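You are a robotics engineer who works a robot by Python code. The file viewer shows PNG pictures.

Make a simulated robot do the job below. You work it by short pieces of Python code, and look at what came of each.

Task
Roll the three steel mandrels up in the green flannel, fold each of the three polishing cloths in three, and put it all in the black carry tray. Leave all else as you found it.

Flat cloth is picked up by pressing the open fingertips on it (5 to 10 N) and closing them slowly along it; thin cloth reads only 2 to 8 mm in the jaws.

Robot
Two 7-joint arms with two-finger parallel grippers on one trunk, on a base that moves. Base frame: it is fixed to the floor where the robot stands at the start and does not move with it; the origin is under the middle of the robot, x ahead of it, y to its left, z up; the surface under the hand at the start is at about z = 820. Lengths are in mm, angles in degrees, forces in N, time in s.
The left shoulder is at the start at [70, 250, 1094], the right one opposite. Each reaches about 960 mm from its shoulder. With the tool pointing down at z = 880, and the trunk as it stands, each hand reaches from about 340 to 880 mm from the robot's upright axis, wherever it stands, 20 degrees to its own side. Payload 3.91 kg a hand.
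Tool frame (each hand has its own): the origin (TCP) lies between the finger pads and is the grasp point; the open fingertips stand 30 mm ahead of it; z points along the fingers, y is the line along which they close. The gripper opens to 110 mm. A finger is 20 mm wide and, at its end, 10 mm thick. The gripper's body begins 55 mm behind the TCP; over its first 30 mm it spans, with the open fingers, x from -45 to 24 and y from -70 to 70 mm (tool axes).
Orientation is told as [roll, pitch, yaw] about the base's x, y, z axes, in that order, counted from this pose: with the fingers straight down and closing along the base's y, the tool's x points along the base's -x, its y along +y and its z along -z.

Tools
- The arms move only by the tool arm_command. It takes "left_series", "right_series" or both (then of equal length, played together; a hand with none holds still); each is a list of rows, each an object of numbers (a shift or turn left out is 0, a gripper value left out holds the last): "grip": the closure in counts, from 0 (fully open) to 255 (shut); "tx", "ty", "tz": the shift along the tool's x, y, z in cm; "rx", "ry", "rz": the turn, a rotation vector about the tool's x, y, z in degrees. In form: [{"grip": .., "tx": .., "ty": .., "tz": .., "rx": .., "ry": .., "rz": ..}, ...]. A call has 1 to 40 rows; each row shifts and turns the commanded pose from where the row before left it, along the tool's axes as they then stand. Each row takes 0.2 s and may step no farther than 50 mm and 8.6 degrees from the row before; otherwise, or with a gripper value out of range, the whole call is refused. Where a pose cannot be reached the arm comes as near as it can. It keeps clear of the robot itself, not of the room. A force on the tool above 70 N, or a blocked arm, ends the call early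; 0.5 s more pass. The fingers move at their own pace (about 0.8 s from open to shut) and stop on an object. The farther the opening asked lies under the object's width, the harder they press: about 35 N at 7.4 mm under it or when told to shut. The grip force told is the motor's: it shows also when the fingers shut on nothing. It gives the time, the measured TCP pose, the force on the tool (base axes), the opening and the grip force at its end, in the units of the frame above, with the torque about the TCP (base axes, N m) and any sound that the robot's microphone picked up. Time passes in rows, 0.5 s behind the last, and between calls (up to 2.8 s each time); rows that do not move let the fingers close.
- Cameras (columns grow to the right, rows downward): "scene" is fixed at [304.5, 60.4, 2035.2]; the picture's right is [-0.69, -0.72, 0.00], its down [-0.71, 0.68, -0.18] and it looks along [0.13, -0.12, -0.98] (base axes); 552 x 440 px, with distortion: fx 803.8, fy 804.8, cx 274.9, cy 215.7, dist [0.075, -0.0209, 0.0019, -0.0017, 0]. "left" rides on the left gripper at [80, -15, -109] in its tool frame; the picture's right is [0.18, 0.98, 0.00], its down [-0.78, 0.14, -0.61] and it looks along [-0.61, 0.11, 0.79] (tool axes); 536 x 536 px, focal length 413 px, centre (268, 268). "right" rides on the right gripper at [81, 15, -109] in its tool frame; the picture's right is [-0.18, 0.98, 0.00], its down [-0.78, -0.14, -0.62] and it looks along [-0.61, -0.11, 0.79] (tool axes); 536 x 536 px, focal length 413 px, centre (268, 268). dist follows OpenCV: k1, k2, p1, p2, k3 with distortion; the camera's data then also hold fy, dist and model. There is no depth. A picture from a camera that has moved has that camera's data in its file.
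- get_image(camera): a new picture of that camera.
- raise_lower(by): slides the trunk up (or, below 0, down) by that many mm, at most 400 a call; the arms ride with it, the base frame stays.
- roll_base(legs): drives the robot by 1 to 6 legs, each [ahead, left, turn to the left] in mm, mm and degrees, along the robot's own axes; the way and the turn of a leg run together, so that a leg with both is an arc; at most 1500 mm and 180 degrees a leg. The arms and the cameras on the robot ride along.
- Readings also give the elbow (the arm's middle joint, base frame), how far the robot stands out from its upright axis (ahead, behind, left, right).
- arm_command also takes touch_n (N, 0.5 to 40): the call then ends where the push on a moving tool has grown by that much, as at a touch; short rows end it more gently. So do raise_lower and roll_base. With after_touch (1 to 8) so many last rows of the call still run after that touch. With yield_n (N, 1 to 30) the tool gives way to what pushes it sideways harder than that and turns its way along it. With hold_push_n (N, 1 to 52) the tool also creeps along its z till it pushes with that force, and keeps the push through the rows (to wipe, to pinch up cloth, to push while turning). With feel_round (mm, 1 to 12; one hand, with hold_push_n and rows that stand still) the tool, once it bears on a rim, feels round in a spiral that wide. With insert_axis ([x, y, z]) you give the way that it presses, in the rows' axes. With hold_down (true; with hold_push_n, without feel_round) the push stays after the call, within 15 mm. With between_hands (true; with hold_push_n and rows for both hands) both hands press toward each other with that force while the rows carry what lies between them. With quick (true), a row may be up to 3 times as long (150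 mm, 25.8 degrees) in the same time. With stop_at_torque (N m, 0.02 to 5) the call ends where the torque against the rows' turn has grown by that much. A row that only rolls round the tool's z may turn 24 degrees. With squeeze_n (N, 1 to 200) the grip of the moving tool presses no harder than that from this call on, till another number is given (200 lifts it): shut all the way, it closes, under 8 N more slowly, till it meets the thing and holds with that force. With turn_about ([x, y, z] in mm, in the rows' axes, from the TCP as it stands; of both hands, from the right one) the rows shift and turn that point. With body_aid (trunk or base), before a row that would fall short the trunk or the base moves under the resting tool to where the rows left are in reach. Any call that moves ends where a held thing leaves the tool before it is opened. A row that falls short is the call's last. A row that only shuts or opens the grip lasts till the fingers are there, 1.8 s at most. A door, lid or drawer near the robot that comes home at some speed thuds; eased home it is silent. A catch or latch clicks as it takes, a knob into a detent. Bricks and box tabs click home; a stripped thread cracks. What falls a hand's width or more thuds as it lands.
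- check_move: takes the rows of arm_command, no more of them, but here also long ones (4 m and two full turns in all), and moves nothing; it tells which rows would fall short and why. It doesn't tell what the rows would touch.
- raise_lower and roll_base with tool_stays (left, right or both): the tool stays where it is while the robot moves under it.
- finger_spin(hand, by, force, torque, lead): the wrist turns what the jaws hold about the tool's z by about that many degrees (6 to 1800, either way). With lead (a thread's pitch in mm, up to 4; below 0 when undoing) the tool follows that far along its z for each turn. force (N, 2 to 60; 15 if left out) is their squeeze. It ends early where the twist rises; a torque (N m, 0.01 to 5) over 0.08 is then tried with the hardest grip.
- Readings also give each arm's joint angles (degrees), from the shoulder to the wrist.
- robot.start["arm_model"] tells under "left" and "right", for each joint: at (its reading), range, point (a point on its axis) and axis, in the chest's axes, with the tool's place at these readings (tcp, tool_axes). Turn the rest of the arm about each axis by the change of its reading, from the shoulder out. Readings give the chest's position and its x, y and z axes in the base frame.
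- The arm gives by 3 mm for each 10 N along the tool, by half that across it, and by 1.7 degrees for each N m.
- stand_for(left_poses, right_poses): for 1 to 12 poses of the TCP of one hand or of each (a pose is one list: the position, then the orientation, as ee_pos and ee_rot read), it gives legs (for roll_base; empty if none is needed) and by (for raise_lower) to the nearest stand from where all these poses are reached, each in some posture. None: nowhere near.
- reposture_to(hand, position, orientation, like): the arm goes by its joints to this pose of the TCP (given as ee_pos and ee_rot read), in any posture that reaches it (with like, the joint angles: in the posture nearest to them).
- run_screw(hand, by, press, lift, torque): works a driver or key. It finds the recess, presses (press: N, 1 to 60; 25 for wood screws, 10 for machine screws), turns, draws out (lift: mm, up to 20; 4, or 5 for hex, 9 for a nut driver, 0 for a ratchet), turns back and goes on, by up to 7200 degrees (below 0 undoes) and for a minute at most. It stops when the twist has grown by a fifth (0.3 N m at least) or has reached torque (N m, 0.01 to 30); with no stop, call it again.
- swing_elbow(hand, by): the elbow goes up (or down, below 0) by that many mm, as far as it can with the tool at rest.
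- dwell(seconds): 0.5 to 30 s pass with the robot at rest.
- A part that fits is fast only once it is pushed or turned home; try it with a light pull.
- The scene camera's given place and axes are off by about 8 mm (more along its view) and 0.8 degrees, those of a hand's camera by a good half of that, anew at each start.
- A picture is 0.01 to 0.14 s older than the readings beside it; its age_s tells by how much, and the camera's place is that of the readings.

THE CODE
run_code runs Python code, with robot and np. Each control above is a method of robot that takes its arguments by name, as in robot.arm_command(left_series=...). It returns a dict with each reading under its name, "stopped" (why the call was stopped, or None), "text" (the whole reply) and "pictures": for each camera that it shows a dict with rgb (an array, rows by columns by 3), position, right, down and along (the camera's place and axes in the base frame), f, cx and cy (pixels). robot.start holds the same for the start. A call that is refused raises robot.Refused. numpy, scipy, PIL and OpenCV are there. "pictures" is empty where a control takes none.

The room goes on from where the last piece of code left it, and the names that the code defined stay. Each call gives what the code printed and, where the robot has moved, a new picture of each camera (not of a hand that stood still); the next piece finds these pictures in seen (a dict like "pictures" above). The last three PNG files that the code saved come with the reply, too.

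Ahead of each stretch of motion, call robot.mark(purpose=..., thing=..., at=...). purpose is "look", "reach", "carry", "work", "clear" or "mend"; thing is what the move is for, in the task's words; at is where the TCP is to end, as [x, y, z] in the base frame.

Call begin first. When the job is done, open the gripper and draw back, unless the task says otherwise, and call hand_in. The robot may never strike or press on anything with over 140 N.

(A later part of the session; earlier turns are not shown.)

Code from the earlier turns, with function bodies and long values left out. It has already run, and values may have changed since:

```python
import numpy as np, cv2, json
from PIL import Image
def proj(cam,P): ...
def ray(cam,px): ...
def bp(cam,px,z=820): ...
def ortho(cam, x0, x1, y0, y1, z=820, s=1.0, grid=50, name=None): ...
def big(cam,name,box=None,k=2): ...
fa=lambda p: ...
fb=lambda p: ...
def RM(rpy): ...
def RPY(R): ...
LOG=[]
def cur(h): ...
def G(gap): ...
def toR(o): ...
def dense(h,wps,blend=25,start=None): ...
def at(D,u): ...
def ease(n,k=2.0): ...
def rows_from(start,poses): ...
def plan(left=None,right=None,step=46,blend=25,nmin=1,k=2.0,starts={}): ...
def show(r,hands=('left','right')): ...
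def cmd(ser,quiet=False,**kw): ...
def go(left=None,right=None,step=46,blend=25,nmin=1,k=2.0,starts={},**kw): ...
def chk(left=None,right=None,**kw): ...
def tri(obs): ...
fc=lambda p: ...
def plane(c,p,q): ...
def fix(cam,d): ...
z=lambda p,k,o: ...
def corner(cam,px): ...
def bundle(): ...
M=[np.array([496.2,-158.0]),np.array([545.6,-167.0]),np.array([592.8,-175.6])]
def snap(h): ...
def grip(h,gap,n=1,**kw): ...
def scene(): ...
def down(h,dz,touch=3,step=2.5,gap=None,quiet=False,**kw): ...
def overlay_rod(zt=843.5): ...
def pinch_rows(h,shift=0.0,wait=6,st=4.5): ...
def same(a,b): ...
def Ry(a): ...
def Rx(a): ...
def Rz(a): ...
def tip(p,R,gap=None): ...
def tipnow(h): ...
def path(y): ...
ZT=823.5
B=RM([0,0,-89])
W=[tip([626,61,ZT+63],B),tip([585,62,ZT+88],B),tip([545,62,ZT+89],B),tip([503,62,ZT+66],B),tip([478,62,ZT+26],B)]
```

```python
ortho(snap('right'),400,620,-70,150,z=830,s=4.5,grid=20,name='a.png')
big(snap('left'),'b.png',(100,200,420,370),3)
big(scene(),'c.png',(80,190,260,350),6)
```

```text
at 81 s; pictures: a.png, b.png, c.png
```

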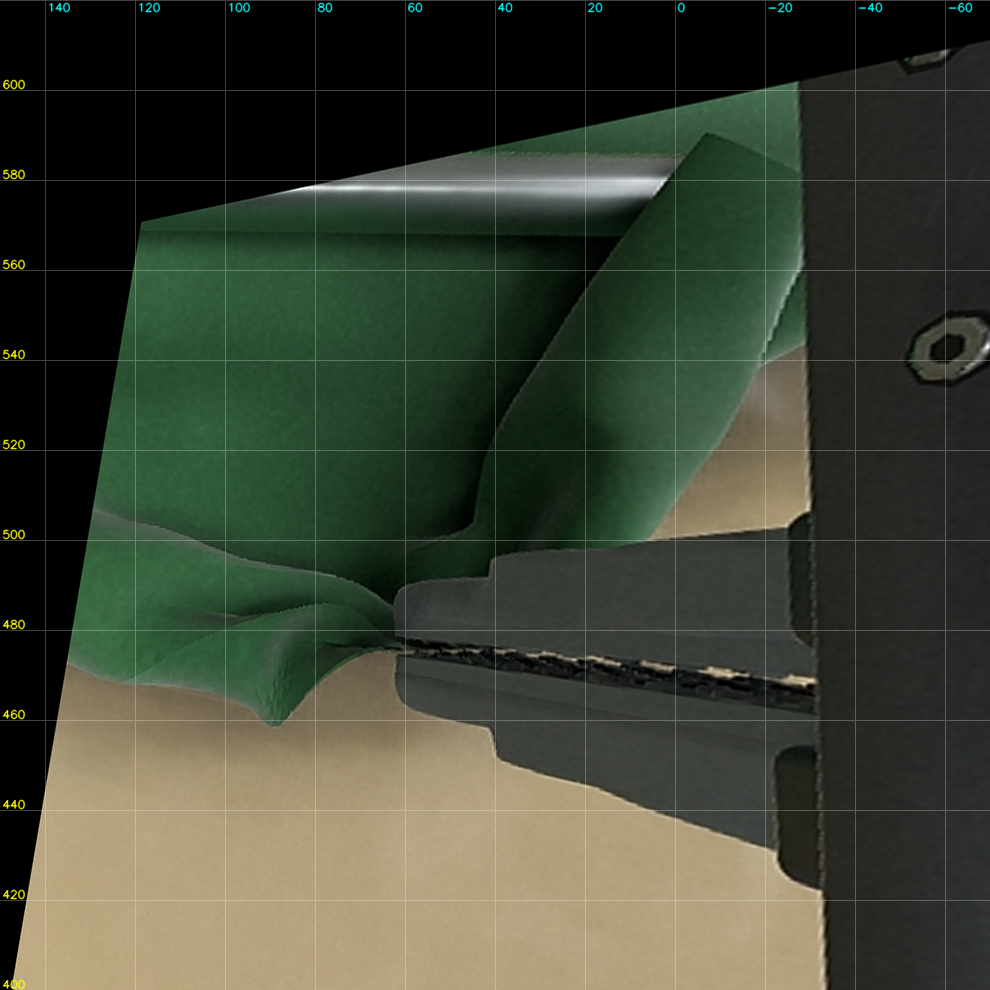

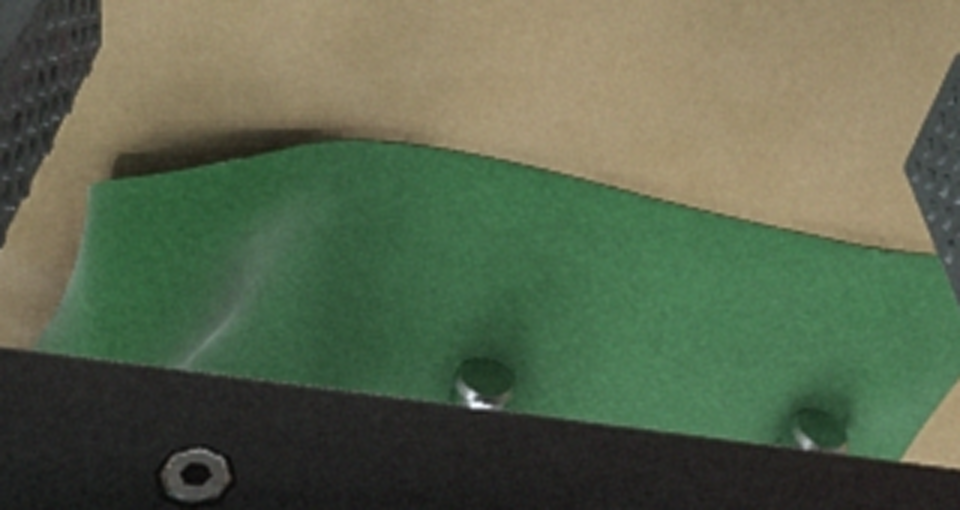

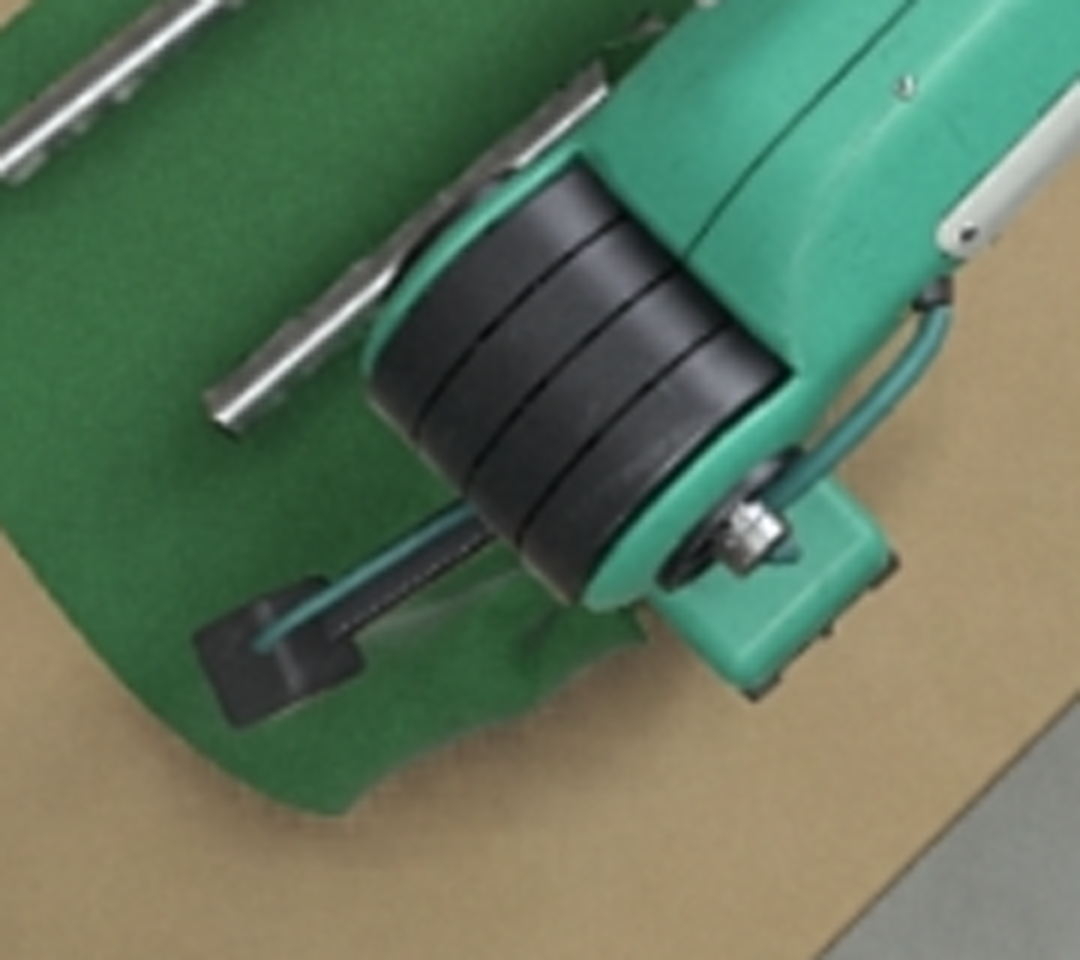

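```python
robot.mark(purpose='mend',thing='flap of the green flannel',at=[472,62,863])
r=go(right=[tip([472,63,ZT+9],B)],step=10,k=1)
r=grip('right',18)
robot.mark(purpose='mend',thing='folded-in corner of the green flannel',at=[540,-50,950])
r=go(right=[([472,63,905],B,18),([535,-45,955],B,40)],step=40,blend=20)
ortho(scene(),380,720,-110,240,z=825,s=3,grid=20,name='c.png')
ortho(snap('right'),420,640,-130,60,z=830,s=4.5,grid=20,name='a.png')
```

```text
t 81.6 stopped None
  right [471.9, 62.8, 862.8] [0.3, 0.0, -89.0] F [0.2, -0.2, 0.5] T [0.02, 0.01, 0.0] gap 1.9 34.9 J [96.4, 10.1, -102.1, 104.1, -87.0, 77.8, 2.1]
   right joints allow a turn about the tool's z of: [170.0, -170.0] | stops so far: 1, the hardest at 115 N
t 82.1 stopped None
  right [472.1, 63.0, 862.8] [0.3, -0.1, -89.0] F [0.0, 0.1, 0.0] T [0.0, 0.0, 0.0] gap 17.9 0.0 J [96.4, 10.1, -102.1, 104.0, -86.9, 77.9, 2.0]
   right joints allow a turn about the tool's z of: [170.0, -170.0] | stops so far: 1, the hardest at 115 N
t 84.2 stopped None
  right [535.0, -45.9, 954.4] [-0.2, 0.4, -89.2] F [0.5, 0.4, 0.0] T [-0.05, 0.08, 0.0] gap 41.0 0.1 J [102.9, 25.5, -97.4, 104.0, -79.1, 85.1, -13.5]
   right joints allow a turn about the tool's z of: [190.0, -160.0] | stops so far: 1, the hardest at 115 N
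at 84 s; pictures: scene, right, c.png, a.png
```

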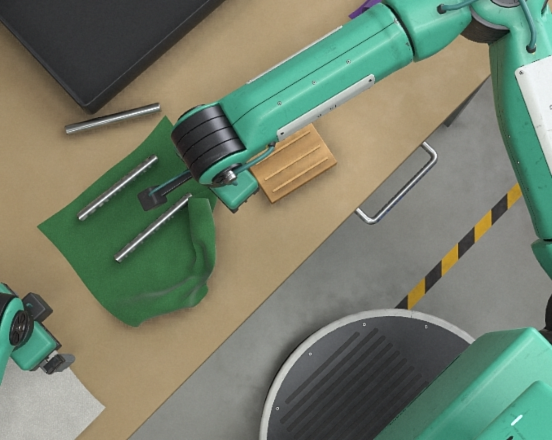

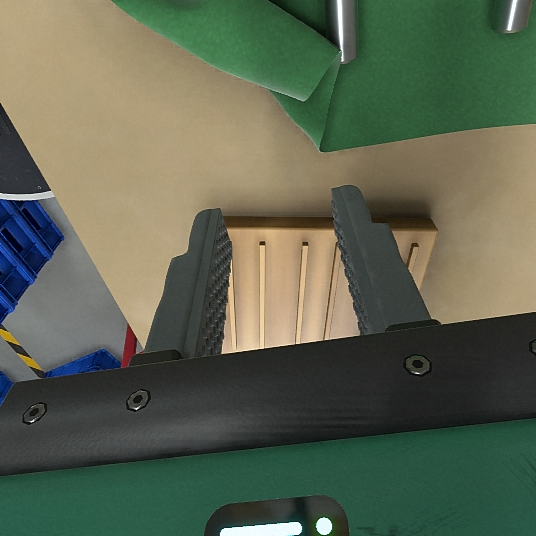

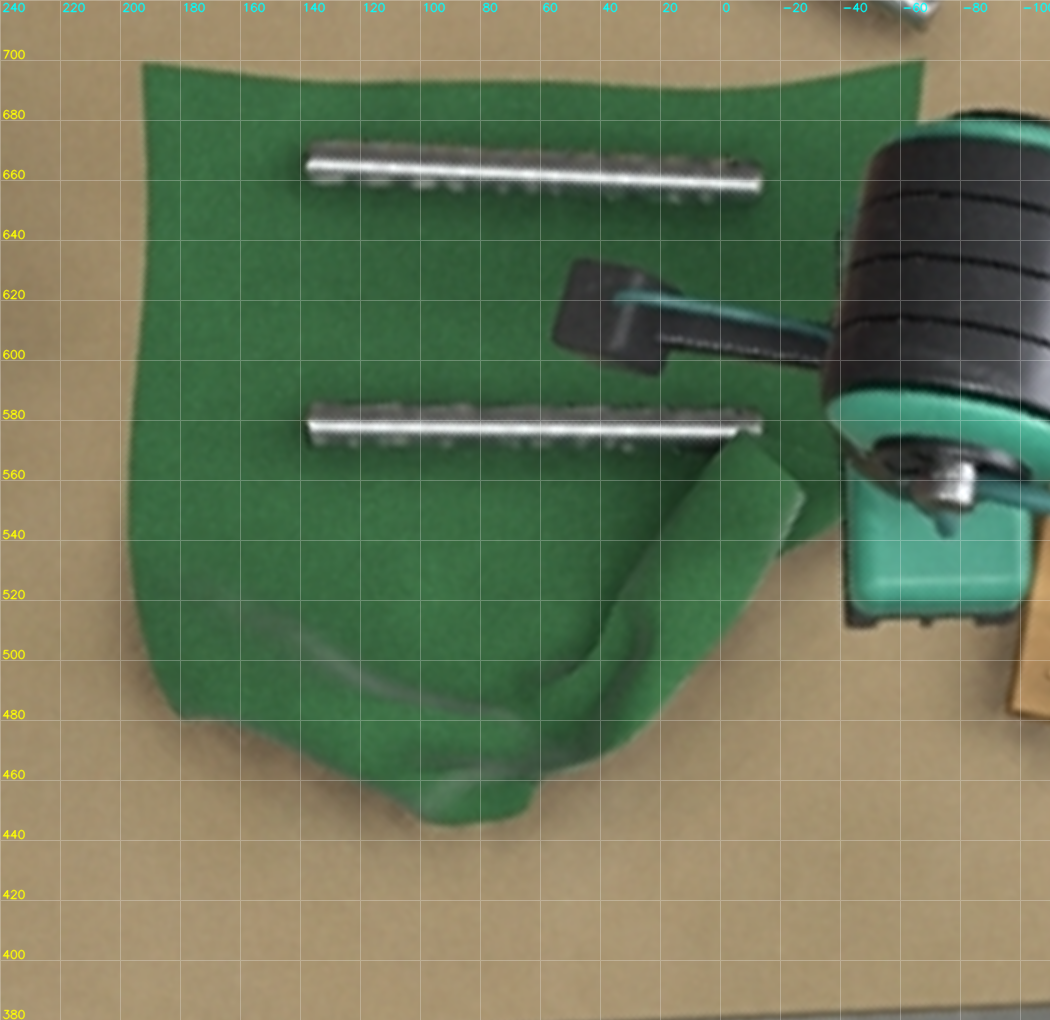

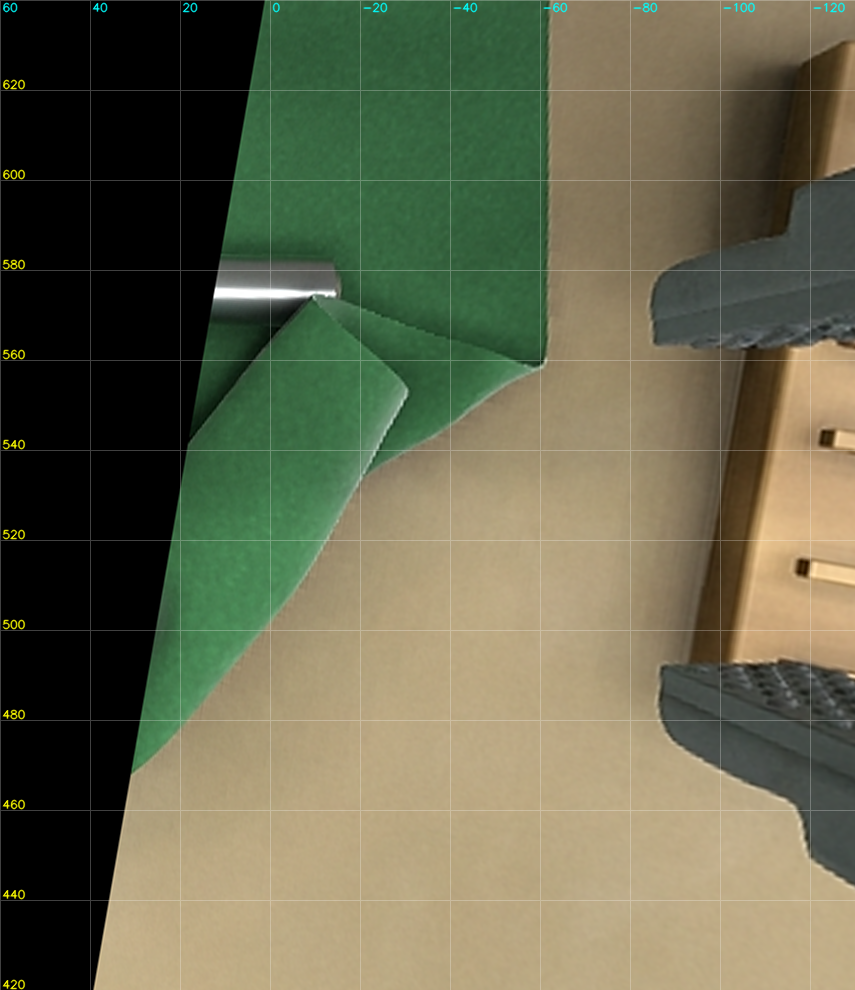

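```python
robot.mark(purpose='mend',thing='steel mandrel on the flannel',at=[577.5,62,858])
r=go(right=[([577.5,55,915],[0,0,-90.5],28),([577.3,62,880],[0,0,-90.5],28)],step=36,blend=18)
overlay_rod(831)
```

```text
t 85.8 stopped None
  right [577.3, 62.1, 879.6] [0.0, -0.3, -90.4] F [0.2, 0.4, -0.1] T [-0.06, 0.05, 0.0] gap 28.9 0.0 J [96.3, 8.3, -101.0, 85.7, -83.2, 80.6, -13.3]
   right joints allow a turn about the tool's z of: [190.0, -150.0] | stops so far: 1, the hardest at 115 N
at 86 s; pictures: scene, right, a.png
```

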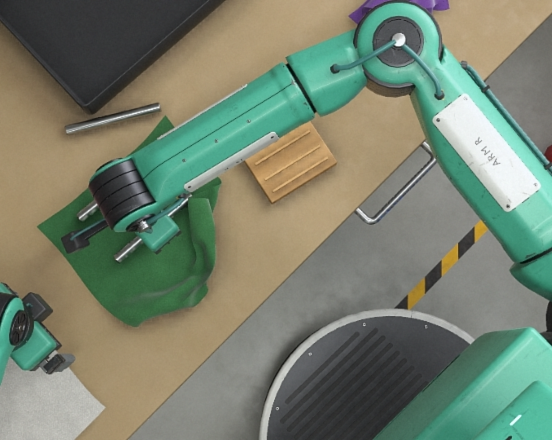

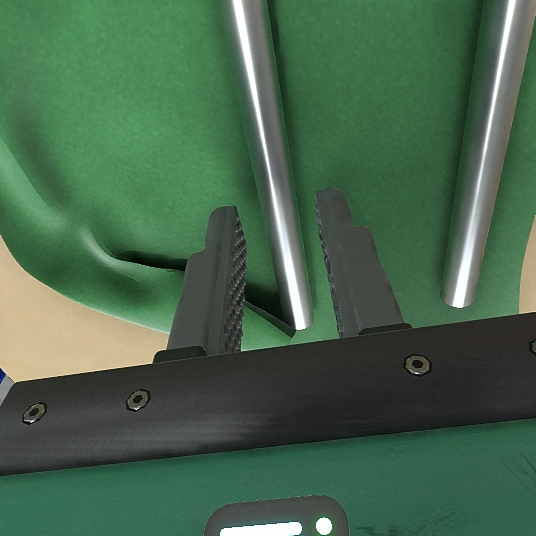

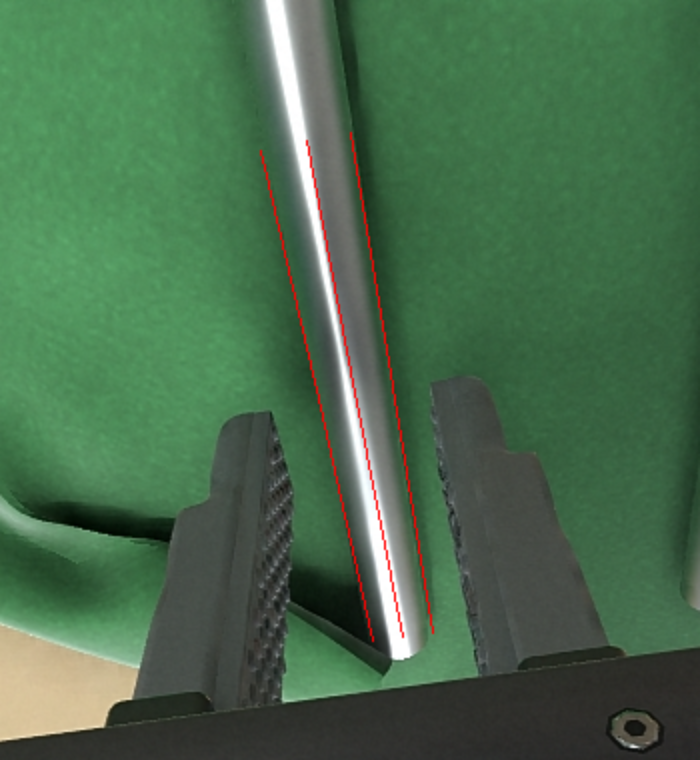

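```python
r=go(right=[([577.0,62,857.8],[0,0,-90.3])],step=8,k=1)
r=grip('right',0)
assert 13<r['right_finger_gap']<18
robot.mark(purpose='mend',thing='steel mandrel to its rack',at=[*M[1],874])
r=go(right=[([583,62,908],[0,0,-90.5]),([547,-145,908],[0,0,-100]),([545.5,-167,886],[0,0,-100])],step=38,blend=20)
overlay_rod(843.5)
```

```text
t 87.1 stopped None
  right [576.7, 61.7, 857.8] [-0.1, -0.3, -90.4] F [0.3, 0.1, -0.3] T [-0.01, 0.06, 0.0] gap 28.9 0.1 J [94.6, 8.2, -102.1, 85.6, -84.7, 79.2, -13.1]
   right joints allow a turn about the tool's z of: [190.0, -150.0] | stops so far: 1, the hardest at 115 N
t 87.6 stopped None
  right [576.8, 61.6, 857.6] [0.2, 0.0, -90.5] F [0.4, 0.1, -0.1] T [-0.02, 0.08, -0.01] gap 15.4 35.0 J [94.6, 8.3, -102.1, 85.9, -85.0, 78.8, -12.9]
   right joints allow a turn about the tool's z of: [190.0, -150.0] | stops so far: 1, the hardest at 115 N
t 90.6 stopped None
  right [546.4, -166.7, 886.7] [-0.3, 0.1, -99.6] F [0.3, 0.4, -2.3] T [-0.04, 0.04, 0.01] gap 15.4 35.3 J [98.8, 40.8, -103.0, 109.1, -85.9, 80.9, -13.3]
   right joints allow a turn about the tool's z of: [180.0, -150.0] | stops so far: 1, the hardest at 115 N
at 91 s; pictures: scene, right, a.png
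```

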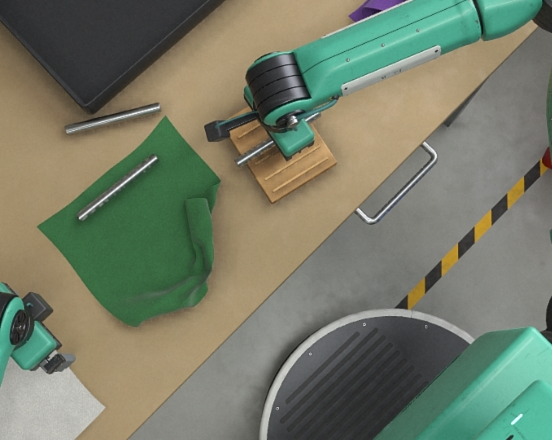

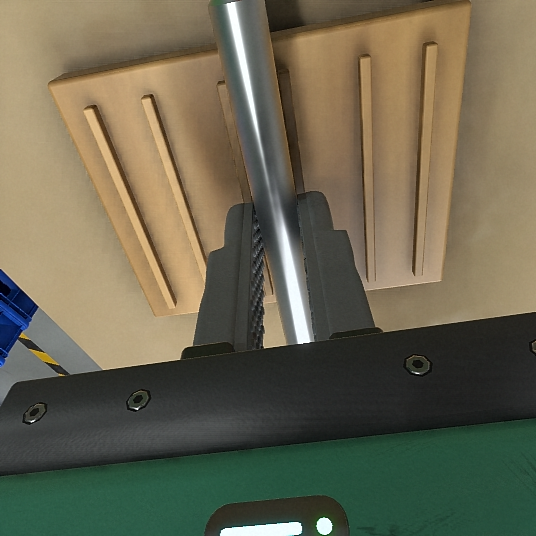

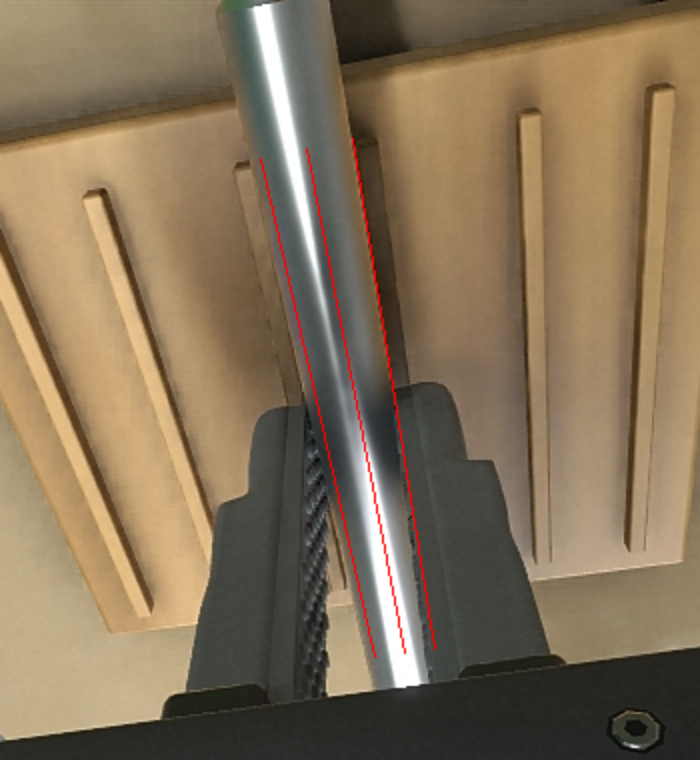

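```python
r=down('right',16,touch=3,step=3,quiet=True); print(r['right_ee_pos'])
assert r['right_ee_pos'][2]<876.5
MA=np.array(r['right_ee_pos'])
r=grip('right',22.5,quiet=True)
robot.mark(purpose='mend',thing='steel mandrel on the flannel',at=[662,61.5,858])
r=go(right=[([546,-167,910],[0,0,-100],22.5),([656,45,910],[0,0,-92.5],28),([662,61.5,880],[0,0,-92.5],28)],step=44,blend=20)
overlay_rod(831)
```

```text
[546.2, -166.4, 874.4]
t 95.8 stopped None
  right [662.7, 61.3, 878.5] [0.4, -0.2, -92.6] F [0.0, 0.0, -0.1] T [0.0, 0.0, 0.0] gap 28.3 0.0 J [94.4, 3.7, -100.4, 67.1, -82.6, 82.3, -24.8]
   right joints allow a turn about the tool's z of: [200.0, -140.0] | stops so far: 1, the hardest at 115 N
at 96 s; pictures: scene, right, a.png
```

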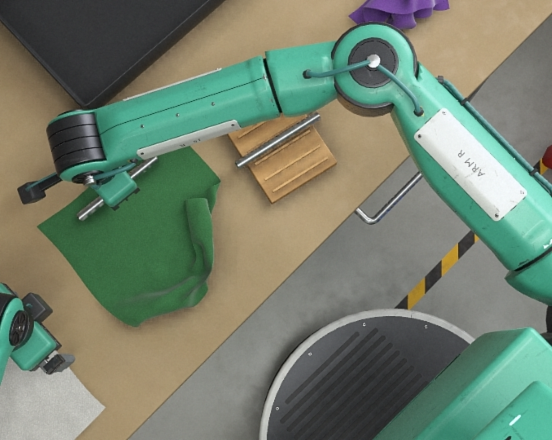

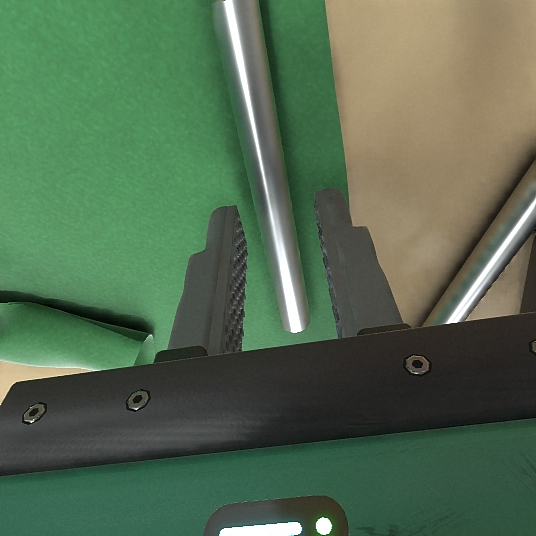

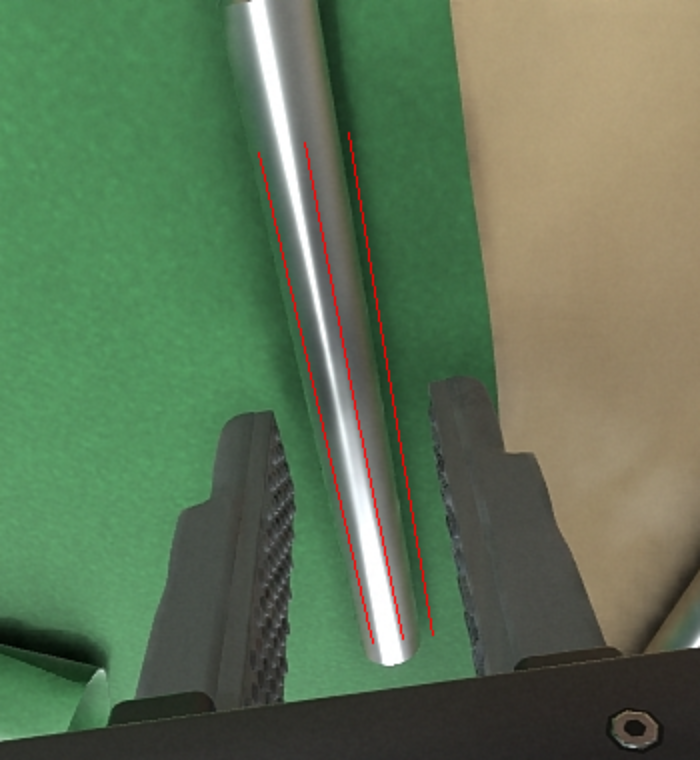

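```python
r=go(right=[([659.8,61.4,858],[0,0,-92.7])],step=8,k=1,quiet=True)
r=grip('right',0)
assert 13<r['right_finger_gap']<18
robot.mark(purpose='mend',thing='steel mandrel to its rack',at=[594,-175.5,874])
r=go(right=[([660,61,908],[0,0,-92.7]),([597,-153,908],[0,0,-100.2]),([593.8,-175.5,886],[0,0,-100.2])],step=38,blend=20)
assert abs(r['right_ee_pos'][0]-594)<2
r=down('right',16,touch=3,step=3)
```

```text
t 97.6 stopped None
  right [660.2, 61.1, 858.6] [-0.1, 0.0, -93.1] F [0.9, 0.0, 0.2] T [-0.01, 0.07, 0.01] gap 15.2 34.5 J [92.8, 3.7, -101.0, 67.2, -83.3, 81.0, -24.2]
   right joints allow a turn about the tool's z of: [200.0, -140.0] | stops so far: 1, the hardest at 115 N
t 99.0 stopped stopped in row 4 (right hand): the held thing left the tool; the commanded pose is now the measured one
  right [642.6, 3.5, 908.3] [-0.3, 0.1, -94.4] F [0.6, -0.2, 0.1] T [0.03, 0.09, -0.01] gap 0.0 25.9 J [97.6, 13.1, -100.0, 78.5, -80.9, 83.3, -21.4]
   right joints allow a turn about the tool's z of: [210.0, -150.0] | stops so far: 1, the hardest at 115 N | stopped in row 4 (right hand): the held thing left the tool; the commanded pose is now the measured one
Traceback (most recent call last):
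  File "code47", line 7, in <module>
    assert abs(r['right_ee_pos'][0]-594)<2
           ^^^^^^^^^^^^^^^^^^^^^^^^^^^^^^^
AssertionError
at 99 s; pictures: scene, right
```

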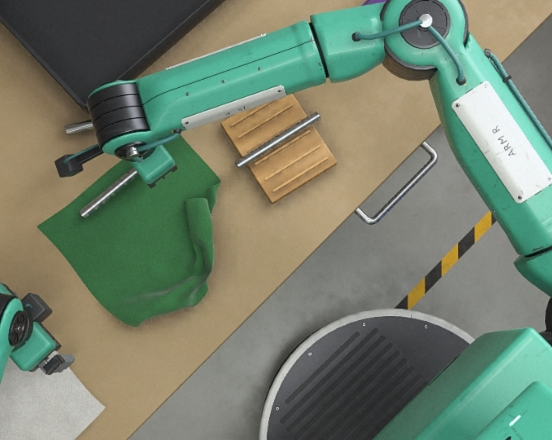

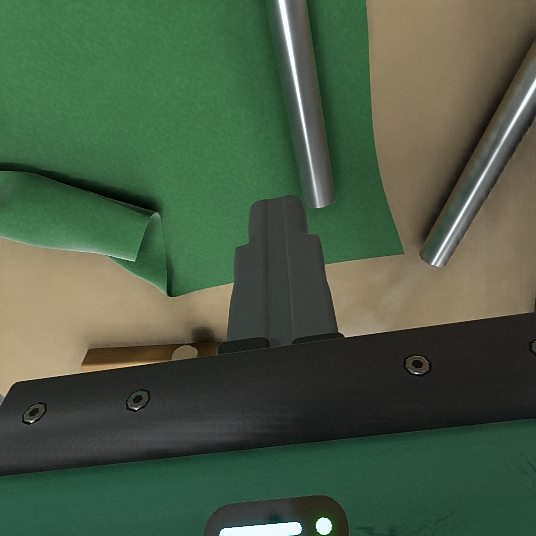

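```python
print(LOG[-1]['text'].split('\n')[-3:])
c=snap('right')
print(bp(c,[[288,5],[320,197]],831))
c=scene(); ortho(c,600,720,-60,180,z=831,s=4,grid=20,name='c.png')
```

```text
['chest axes: [[1.0, 0.0002, -0.0043], [-0.0002, 1.0, -0.0017], [0.0043, 0.0017, 1.0]]', 'stops so far: 1, the hardest at 115 N', 'stopped in row 4 (right hand): the held thing left the tool; the commanded pose is now the measured one']
[[663.15  65.44 831.  ]
 [659.82 -18.08 831.  ]]
at 99 s; pictures: c.png
```

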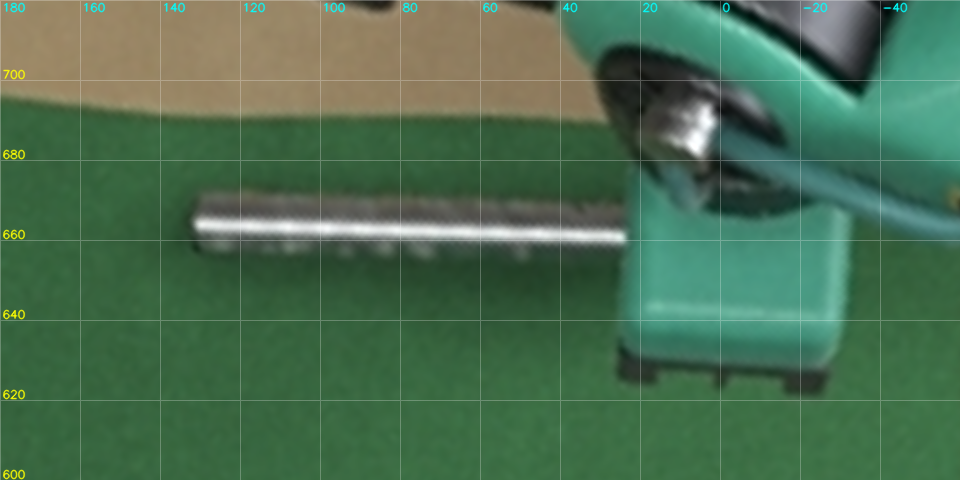

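```python
robot.mark(purpose='mend',thing='steel mandrel on the flannel',at=[662,57,855])
r=go(right=[([661,52,900],[0,0,-92.3],30),([662,57,866],[0,0,-92.3],30)],step=20,blend=14)
r=down('right',16,touch=3,step=2.7)
overlay_rod(831)
```

```text
t 100.8 stopped None
  right [662.1, 56.9, 865.9] [0.1, 0.2, -92.2] F [0.0, 0.2, 0.1] T [-0.02, 0.01, 0.0] gap 30.4 0.0 J [93.4, 4.3, -100.9, 67.6, -83.0, 81.1, -25.3]
   right joints allow a turn about the tool's z of: [200.0, -140.0] | stops so far: 1, the hardest at 115 N
t 102.5 stopped stopped in row 6 (right hand): the force on the tool changed by as much as was asked; the commanded pose now lies on the row's line, as far along as the tool got
  right [662.4, 56.8, 854.9] [0.2, 0.2, -92.2] F [0.6, 0.1, 0.8] T [-0.04, 0.07, 0.0] gap 30.4 0.2 J [92.6, 4.2, -101.3, 67.3, -83.6, 80.4, -25.4]
   right joints allow a turn about the tool's z of: [200.0, -140.0] | stops so far: 1, the hardest at 115 N | stopped in row 6 (right hand): the force on the tool changed by as much as was asked; the commanded pose now lies on the row's line, as far along as the tool got
at 103 s; pictures: scene, right, a.png
```

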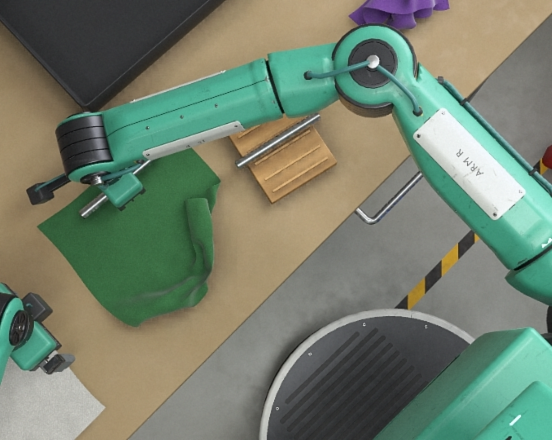

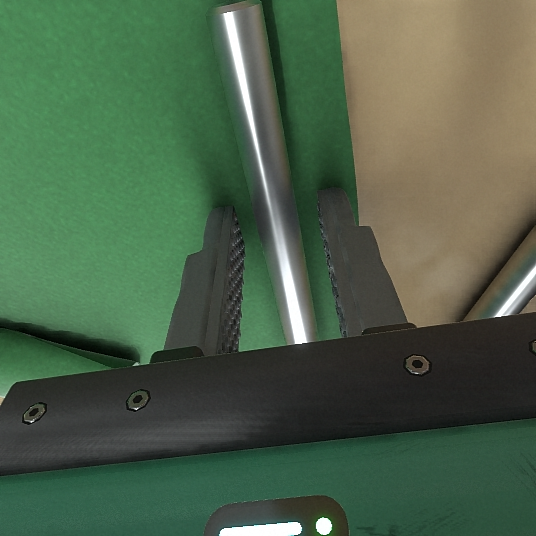

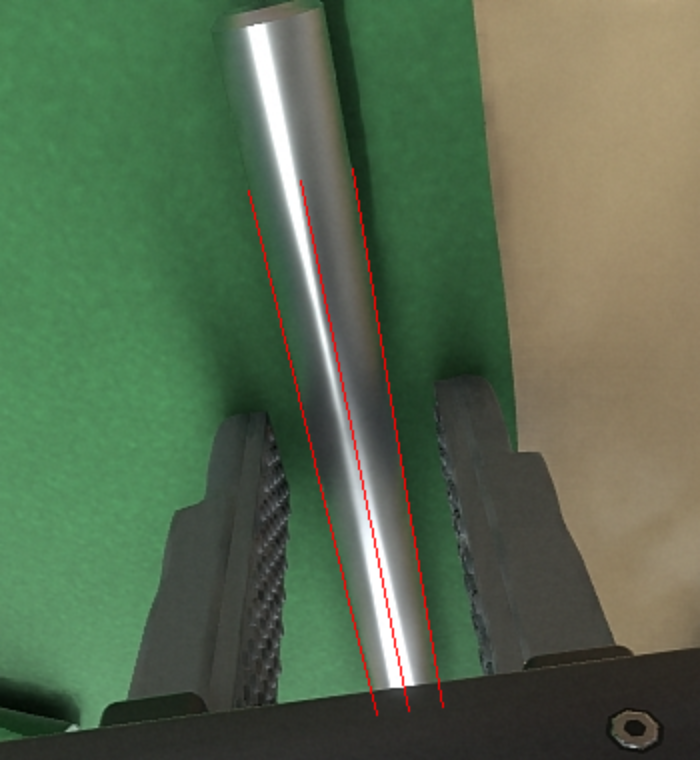

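```python
r=cmd(dict(right_series=[dict(tz=-0.15,ty=-0.08),dict(tz=0.0),dict(grip=255)]))
assert 13<r['right_finger_gap']<18
robot.mark(purpose='mend',thing='steel mandrel to its rack',at=[594,-175.5,874])
r=go(right=[([661,57,906],[0,0,-92.3]),([597,-153,906],[0,0,-100.2]),([593.8,-175.5,886],[0,0,-100.2])],step=34,blend=20,k=3)
assert abs(r['right_ee_pos'][0]-594)<2
r=down('right',16,touch=3,step=3)
```

```text
t 103.5 stopped None
  right [661.6, 56.8, 856.6] [0.1, 0.1, -92.2] F [0.6, -0.2, 0.7] T [0.01, 0.05, 0.01] gap 15.4 35.2 J [92.7, 4.3, -101.2, 67.5, -83.5, 80.5, -25.3]
   right joints allow a turn about the tool's z of: [200.0, -140.0] | stops so far: 1, the hardest at 115 N
t 104.8 stopped stopped in row 4 (right hand): the held thing left the tool; the commanded pose is now the measured one
  right [653.5, 33.5, 904.4] [0.1, 0.1, -93.2] F [0.3, 0.1, -0.1] T [0.0, 0.05, -0.01] gap 0.0 24.6 J [96.5, 8.5, -99.3, 73.0, -81.6, 83.6, -23.2]
   right joints allow a turn about the tool's z of: [200.0, -140.0] | stops so far: 1, the hardest at 115 N | stopped in row 4 (right hand): the held thing left the tool; the commanded pose is now the measured one
Traceback (most recent call last):
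  File "code50", line 6, in <module>
    assert abs(r['right_ee_pos'][0]-594)<2
           ^^^^^^^^^^^^^^^^^^^^^^^^^^^^^^^
AssertionError
at 105 s; pictures: scene, right
```

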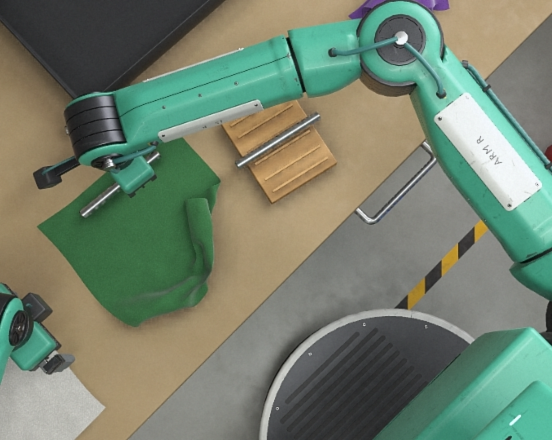

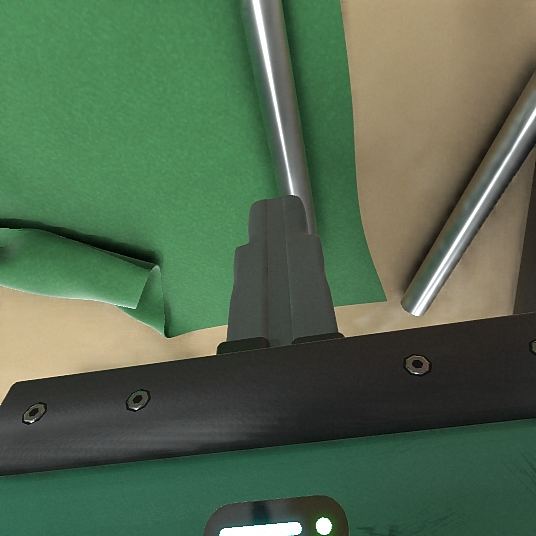

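```python
c=snap('right'); print(bp(c,[[262,5],[290,190]],831))
c=scene(); ortho(c,600,720,-60,180,z=831,s=4,grid=20,name='c.png')
for r_ in LOG[-2:]: print(r_['text'][-400:])
```

```text
[[663.69  99.37 831.  ]
 [657.96  22.44 831.  ]]
5, -83.5, 80.5, -25.3]
right_elbow: [470.0, -260.0, 1106.2]
right joints allow a turn about the tool's z of: [200.0, -140.0]
trunk travel left (down, up): [-526.0, 414.0]
robot x, y, heading: [2.1, 4.1, -0.0]
stands out: [720.0, 290.0, 630.0, 340.0]
chest position: [4.6, 1.4, 1091.2]
chest axes: [[1.0, 0.0, -0.0043], [0.0, 1.0, -0.0013], [0.0043, 0.0013, 1.0]]
stops so far: 1, the hardest at 115 N
00.0, -140.0]
trunk travel left (down, up): [-526.0, 414.0]
robot x, y, heading: [2.1, 4.1, -0.0]
stands out: [710.0, 290.0, 630.0, 370.0]
chest position: [4.8, 1.8, 1091.1]
chest axes: [[1.0, 0.0001, -0.0045], [-0.0001, 1.0, -0.0016], [0.0045, 0.0016, 1.0]]
stops so far: 1, the hardest at 115 N
stopped in row 4 (right hand): the held thing left the tool; the commanded pose is now the measured one
at 105 s; pictures: c.png
```

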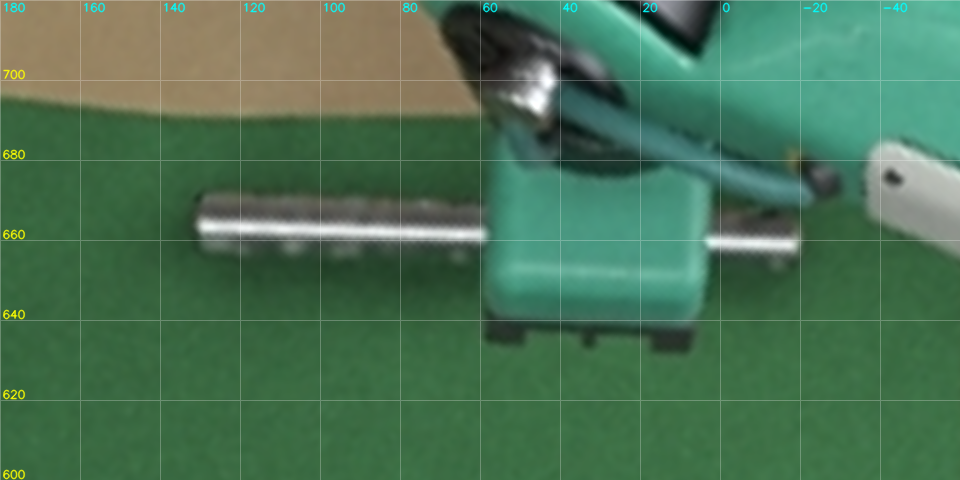

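```python
robot.mark(purpose='mend',thing='steel mandrel on the flannel',at=[661,55.5,856])
r=go(right=[([661,54,896],[0,0,-92.6],30),([661,55.5,868],[0,0,-92.6],30),([661,55.5,856],[0,0,-92.6],30)],step=14,blend=10)
r=grip('right',0,n=2)
c0=snap('right')
r=cmd(dict(right_series=[dict(tz=-0.2)]*4+[dict(tz=0.0)]*2))
c1_=snap('right')
Image.fromarray(cv2.resize(np.hstack([c0['rgb'][:360,150:400],c1_['rgb'][:360,150:400]]),None,fx=2.2,fy=2.2)).save('a.png')
```

```text
t 106.7 stopped None
  right [661.0, 54.6, 856.3] [0.0, 0.0, -92.7] F [0.5, 0.0, 0.0] T [-0.01, 0.07, 0.0] gap 30.0 0.1 J [92.5, 4.6, -100.9, 67.9, -83.8, 80.8, -24.7]
   right joints allow a turn about the tool's z of: [200.0, -140.0] | stops so far: 1, the hardest at 115 N
t 107.4 stopped None
  right [661.4, 54.7, 855.8] [-0.1, 0.0, -92.7] F [0.3, -0.1, 0.1] T [0.02, 0.07, 0.0] gap 15.4 34.7 J [92.4, 4.5, -100.9, 67.7, -83.8, 80.9, -24.8]
   right joints allow a turn about the tool's z of: [200.0, -140.0] | stops so far: 1, the hardest at 115 N
t 108.7 stopped None
  right [661.2, 54.2, 863.7] [-0.1, -0.1, -92.7] F [0.5, 0.2, -2.2] T [-0.04, 0.07, -0.01] gap 15.4 35.3 J [93.1, 4.6, -100.6, 68.0, -83.4, 81.5, -24.7]
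   right joints allow a turn about the tool's z of: [200.0, -140.0] | stops so far: 1, the hardest at 115 N
at 109 s; pictures: scene, right, a.png
```

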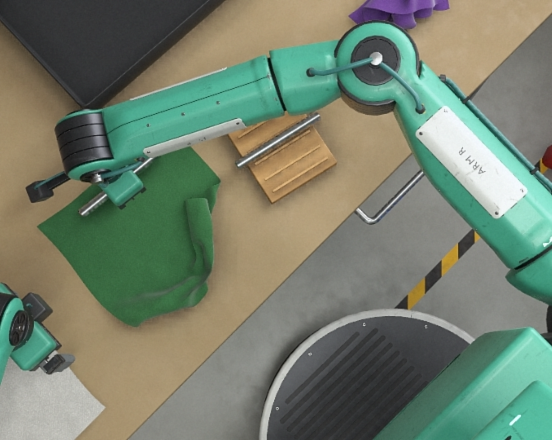

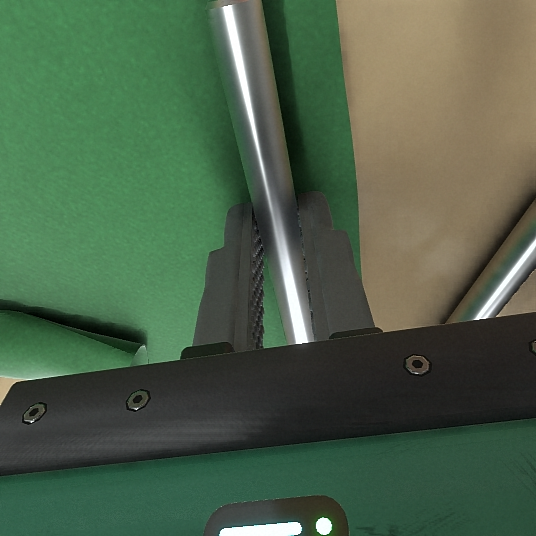

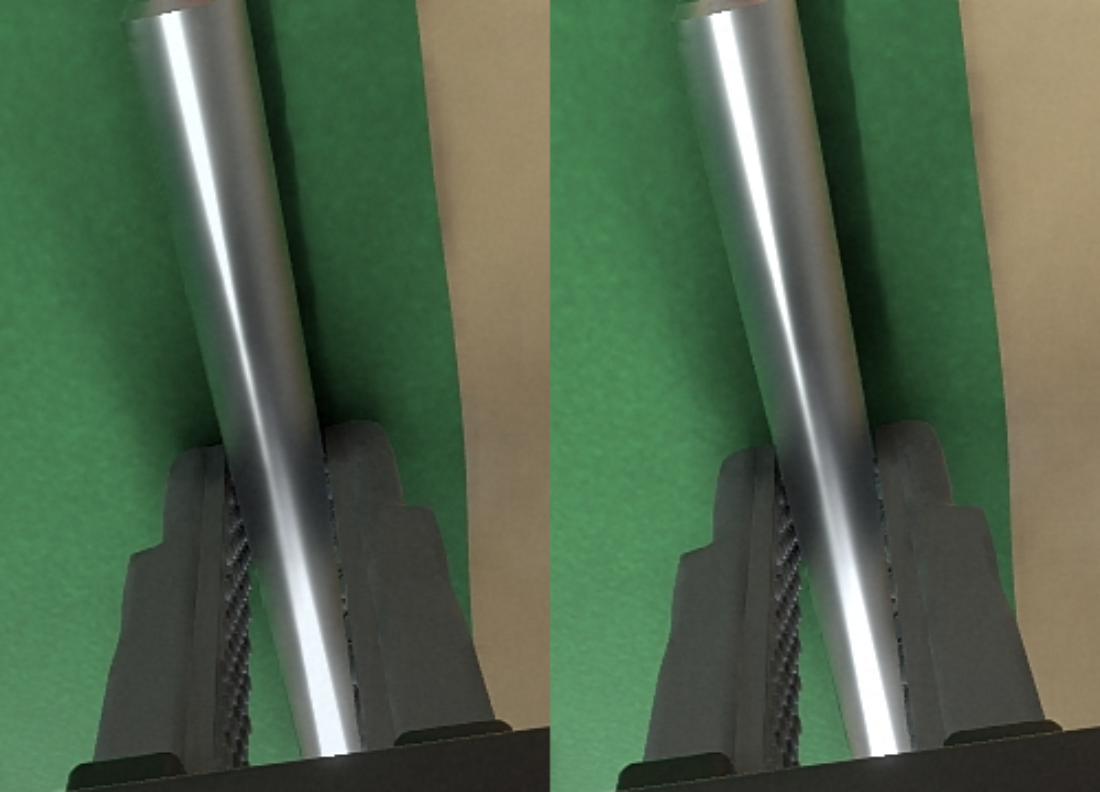

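```python
robot.mark(purpose='mend',thing='steel mandrel to its rack',at=[594,-175.5,874])
r=go(right=[([659,50,900],[0,0,-92.7]),([598,-153,900],[0,0,-100.2]),([593.8,-175.5,888],[0,0,-100.2])],step=22,blend=20,k=5)
```

```text
t 113.5 stopped None
  right [593.5, -173.7, 887.7] [0.1, 0.3, -100.2] F [0.5, 0.4, -2.6] T [-0.06, 0.07, 0.0] gap 15.4 35.1 J [97.6, 38.8, -101.9, 100.5, -85.6, 81.5, -19.0]
   right joints allow a turn about the tool's z of: [190.0, -150.0] | stops so far: 1, the hardest at 115 N
at 113 s; pictures: scene, right
```

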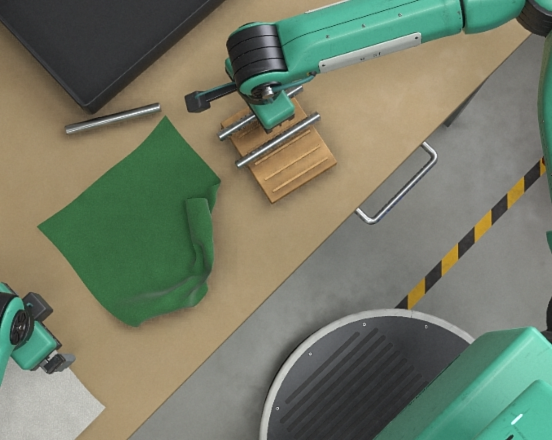

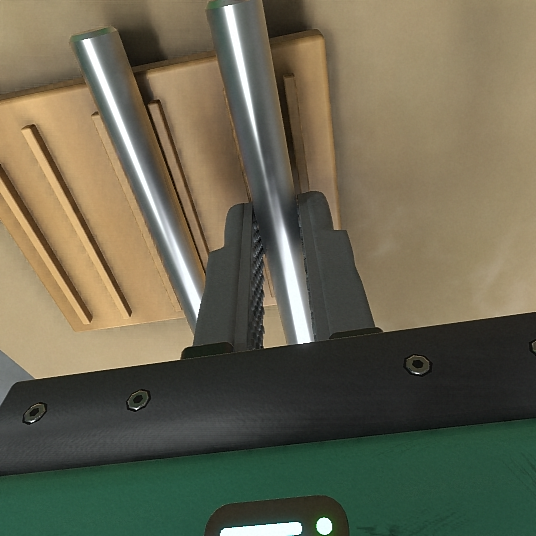

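```python
r=go(right=[([594.5,-174.2,880],[0,0,-100.2]),([594.5,-174.2,871],[0,0,-100.2])],step=3,k=1,blend=3,touch_n=3)
assert r['right_ee_pos'][2]<876.5
MB=np.array(r['right_ee_pos'])
r=grip('right',22.5,quiet=True)
L=[([640,200,930],[0,0,-35],60),([688,165,900],[0,0,0],40),([688,165,866],[0,0,0],40)]
Rr=[([594.5,-174,915],[0,0,-98],22.5),([686,-38,910],[0,0,-5],40),([687,-36,866],[0,0,0],40)]
chk(left=L,right=Rr)
robot.mark(purpose='mend',thing='far corners of the green flannel',at=[687,-36,855])
r=go(left=L,right=Rr,step=46,blend=20)
ortho(snap('right'),620,780,-110,50,z=823,s=4,grid=20,name='a.png')
ortho(snap('left'),620,780,80,240,z=823,s=4,grid=20,name='b.png')
```

```text
t 115.5 stopped stopped in row 7 (right hand): the force on the tool changed by as much as was asked; the commanded pose now lies on the row's line, as far along as the tool got
  right [594.0, -174.7, 874.1] [-0.3, -0.2, -100.2] F [0.7, 0.1, -2.4] T [-0.01, 0.1, 0.0] gap 15.4 34.8 J [96.5, 38.5, -102.4, 100.0, -86.4, 81.0, -19.2]
   right joints allow a turn about the tool's z of: [190.0, -150.0] | stops so far: 1, the hardest at 115 N | stopped in row 7 (right hand): the force on the tool changed by as much as was asked; the commanded pose now lies on the row's line, as far along as the tool got
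16 rows: every row is in reach
t 120.0 stopped None
  left [687.9, 165.1, 865.9] [-0.2, 0.1, -0.1] F [-0.5, -0.2, 0.0] T [0.04, -0.07, 0.0] gap 40.8 0.1 J [103.7, 26.2, -117.7, 79.1, 106.8, -71.6, 47.0]
  right [686.0, -35.4, 865.3] [0.2, -0.3, 0.2] F [0.2, -0.4, -0.3] T [0.06, 0.05, 0.01] gap 38.6 0.1 J [91.1, 14.9, -97.0, 71.9, -87.2, 83.4, -123.4]
   left joints allow a turn about the tool's z of: [220.0, -130.0] | right joints allow a turn about the tool's z of: [300.0, -40.0] | stops so far: 1, the hardest at 115 N
at 120 s; pictures: scene, right, left, a.png, b.png
```

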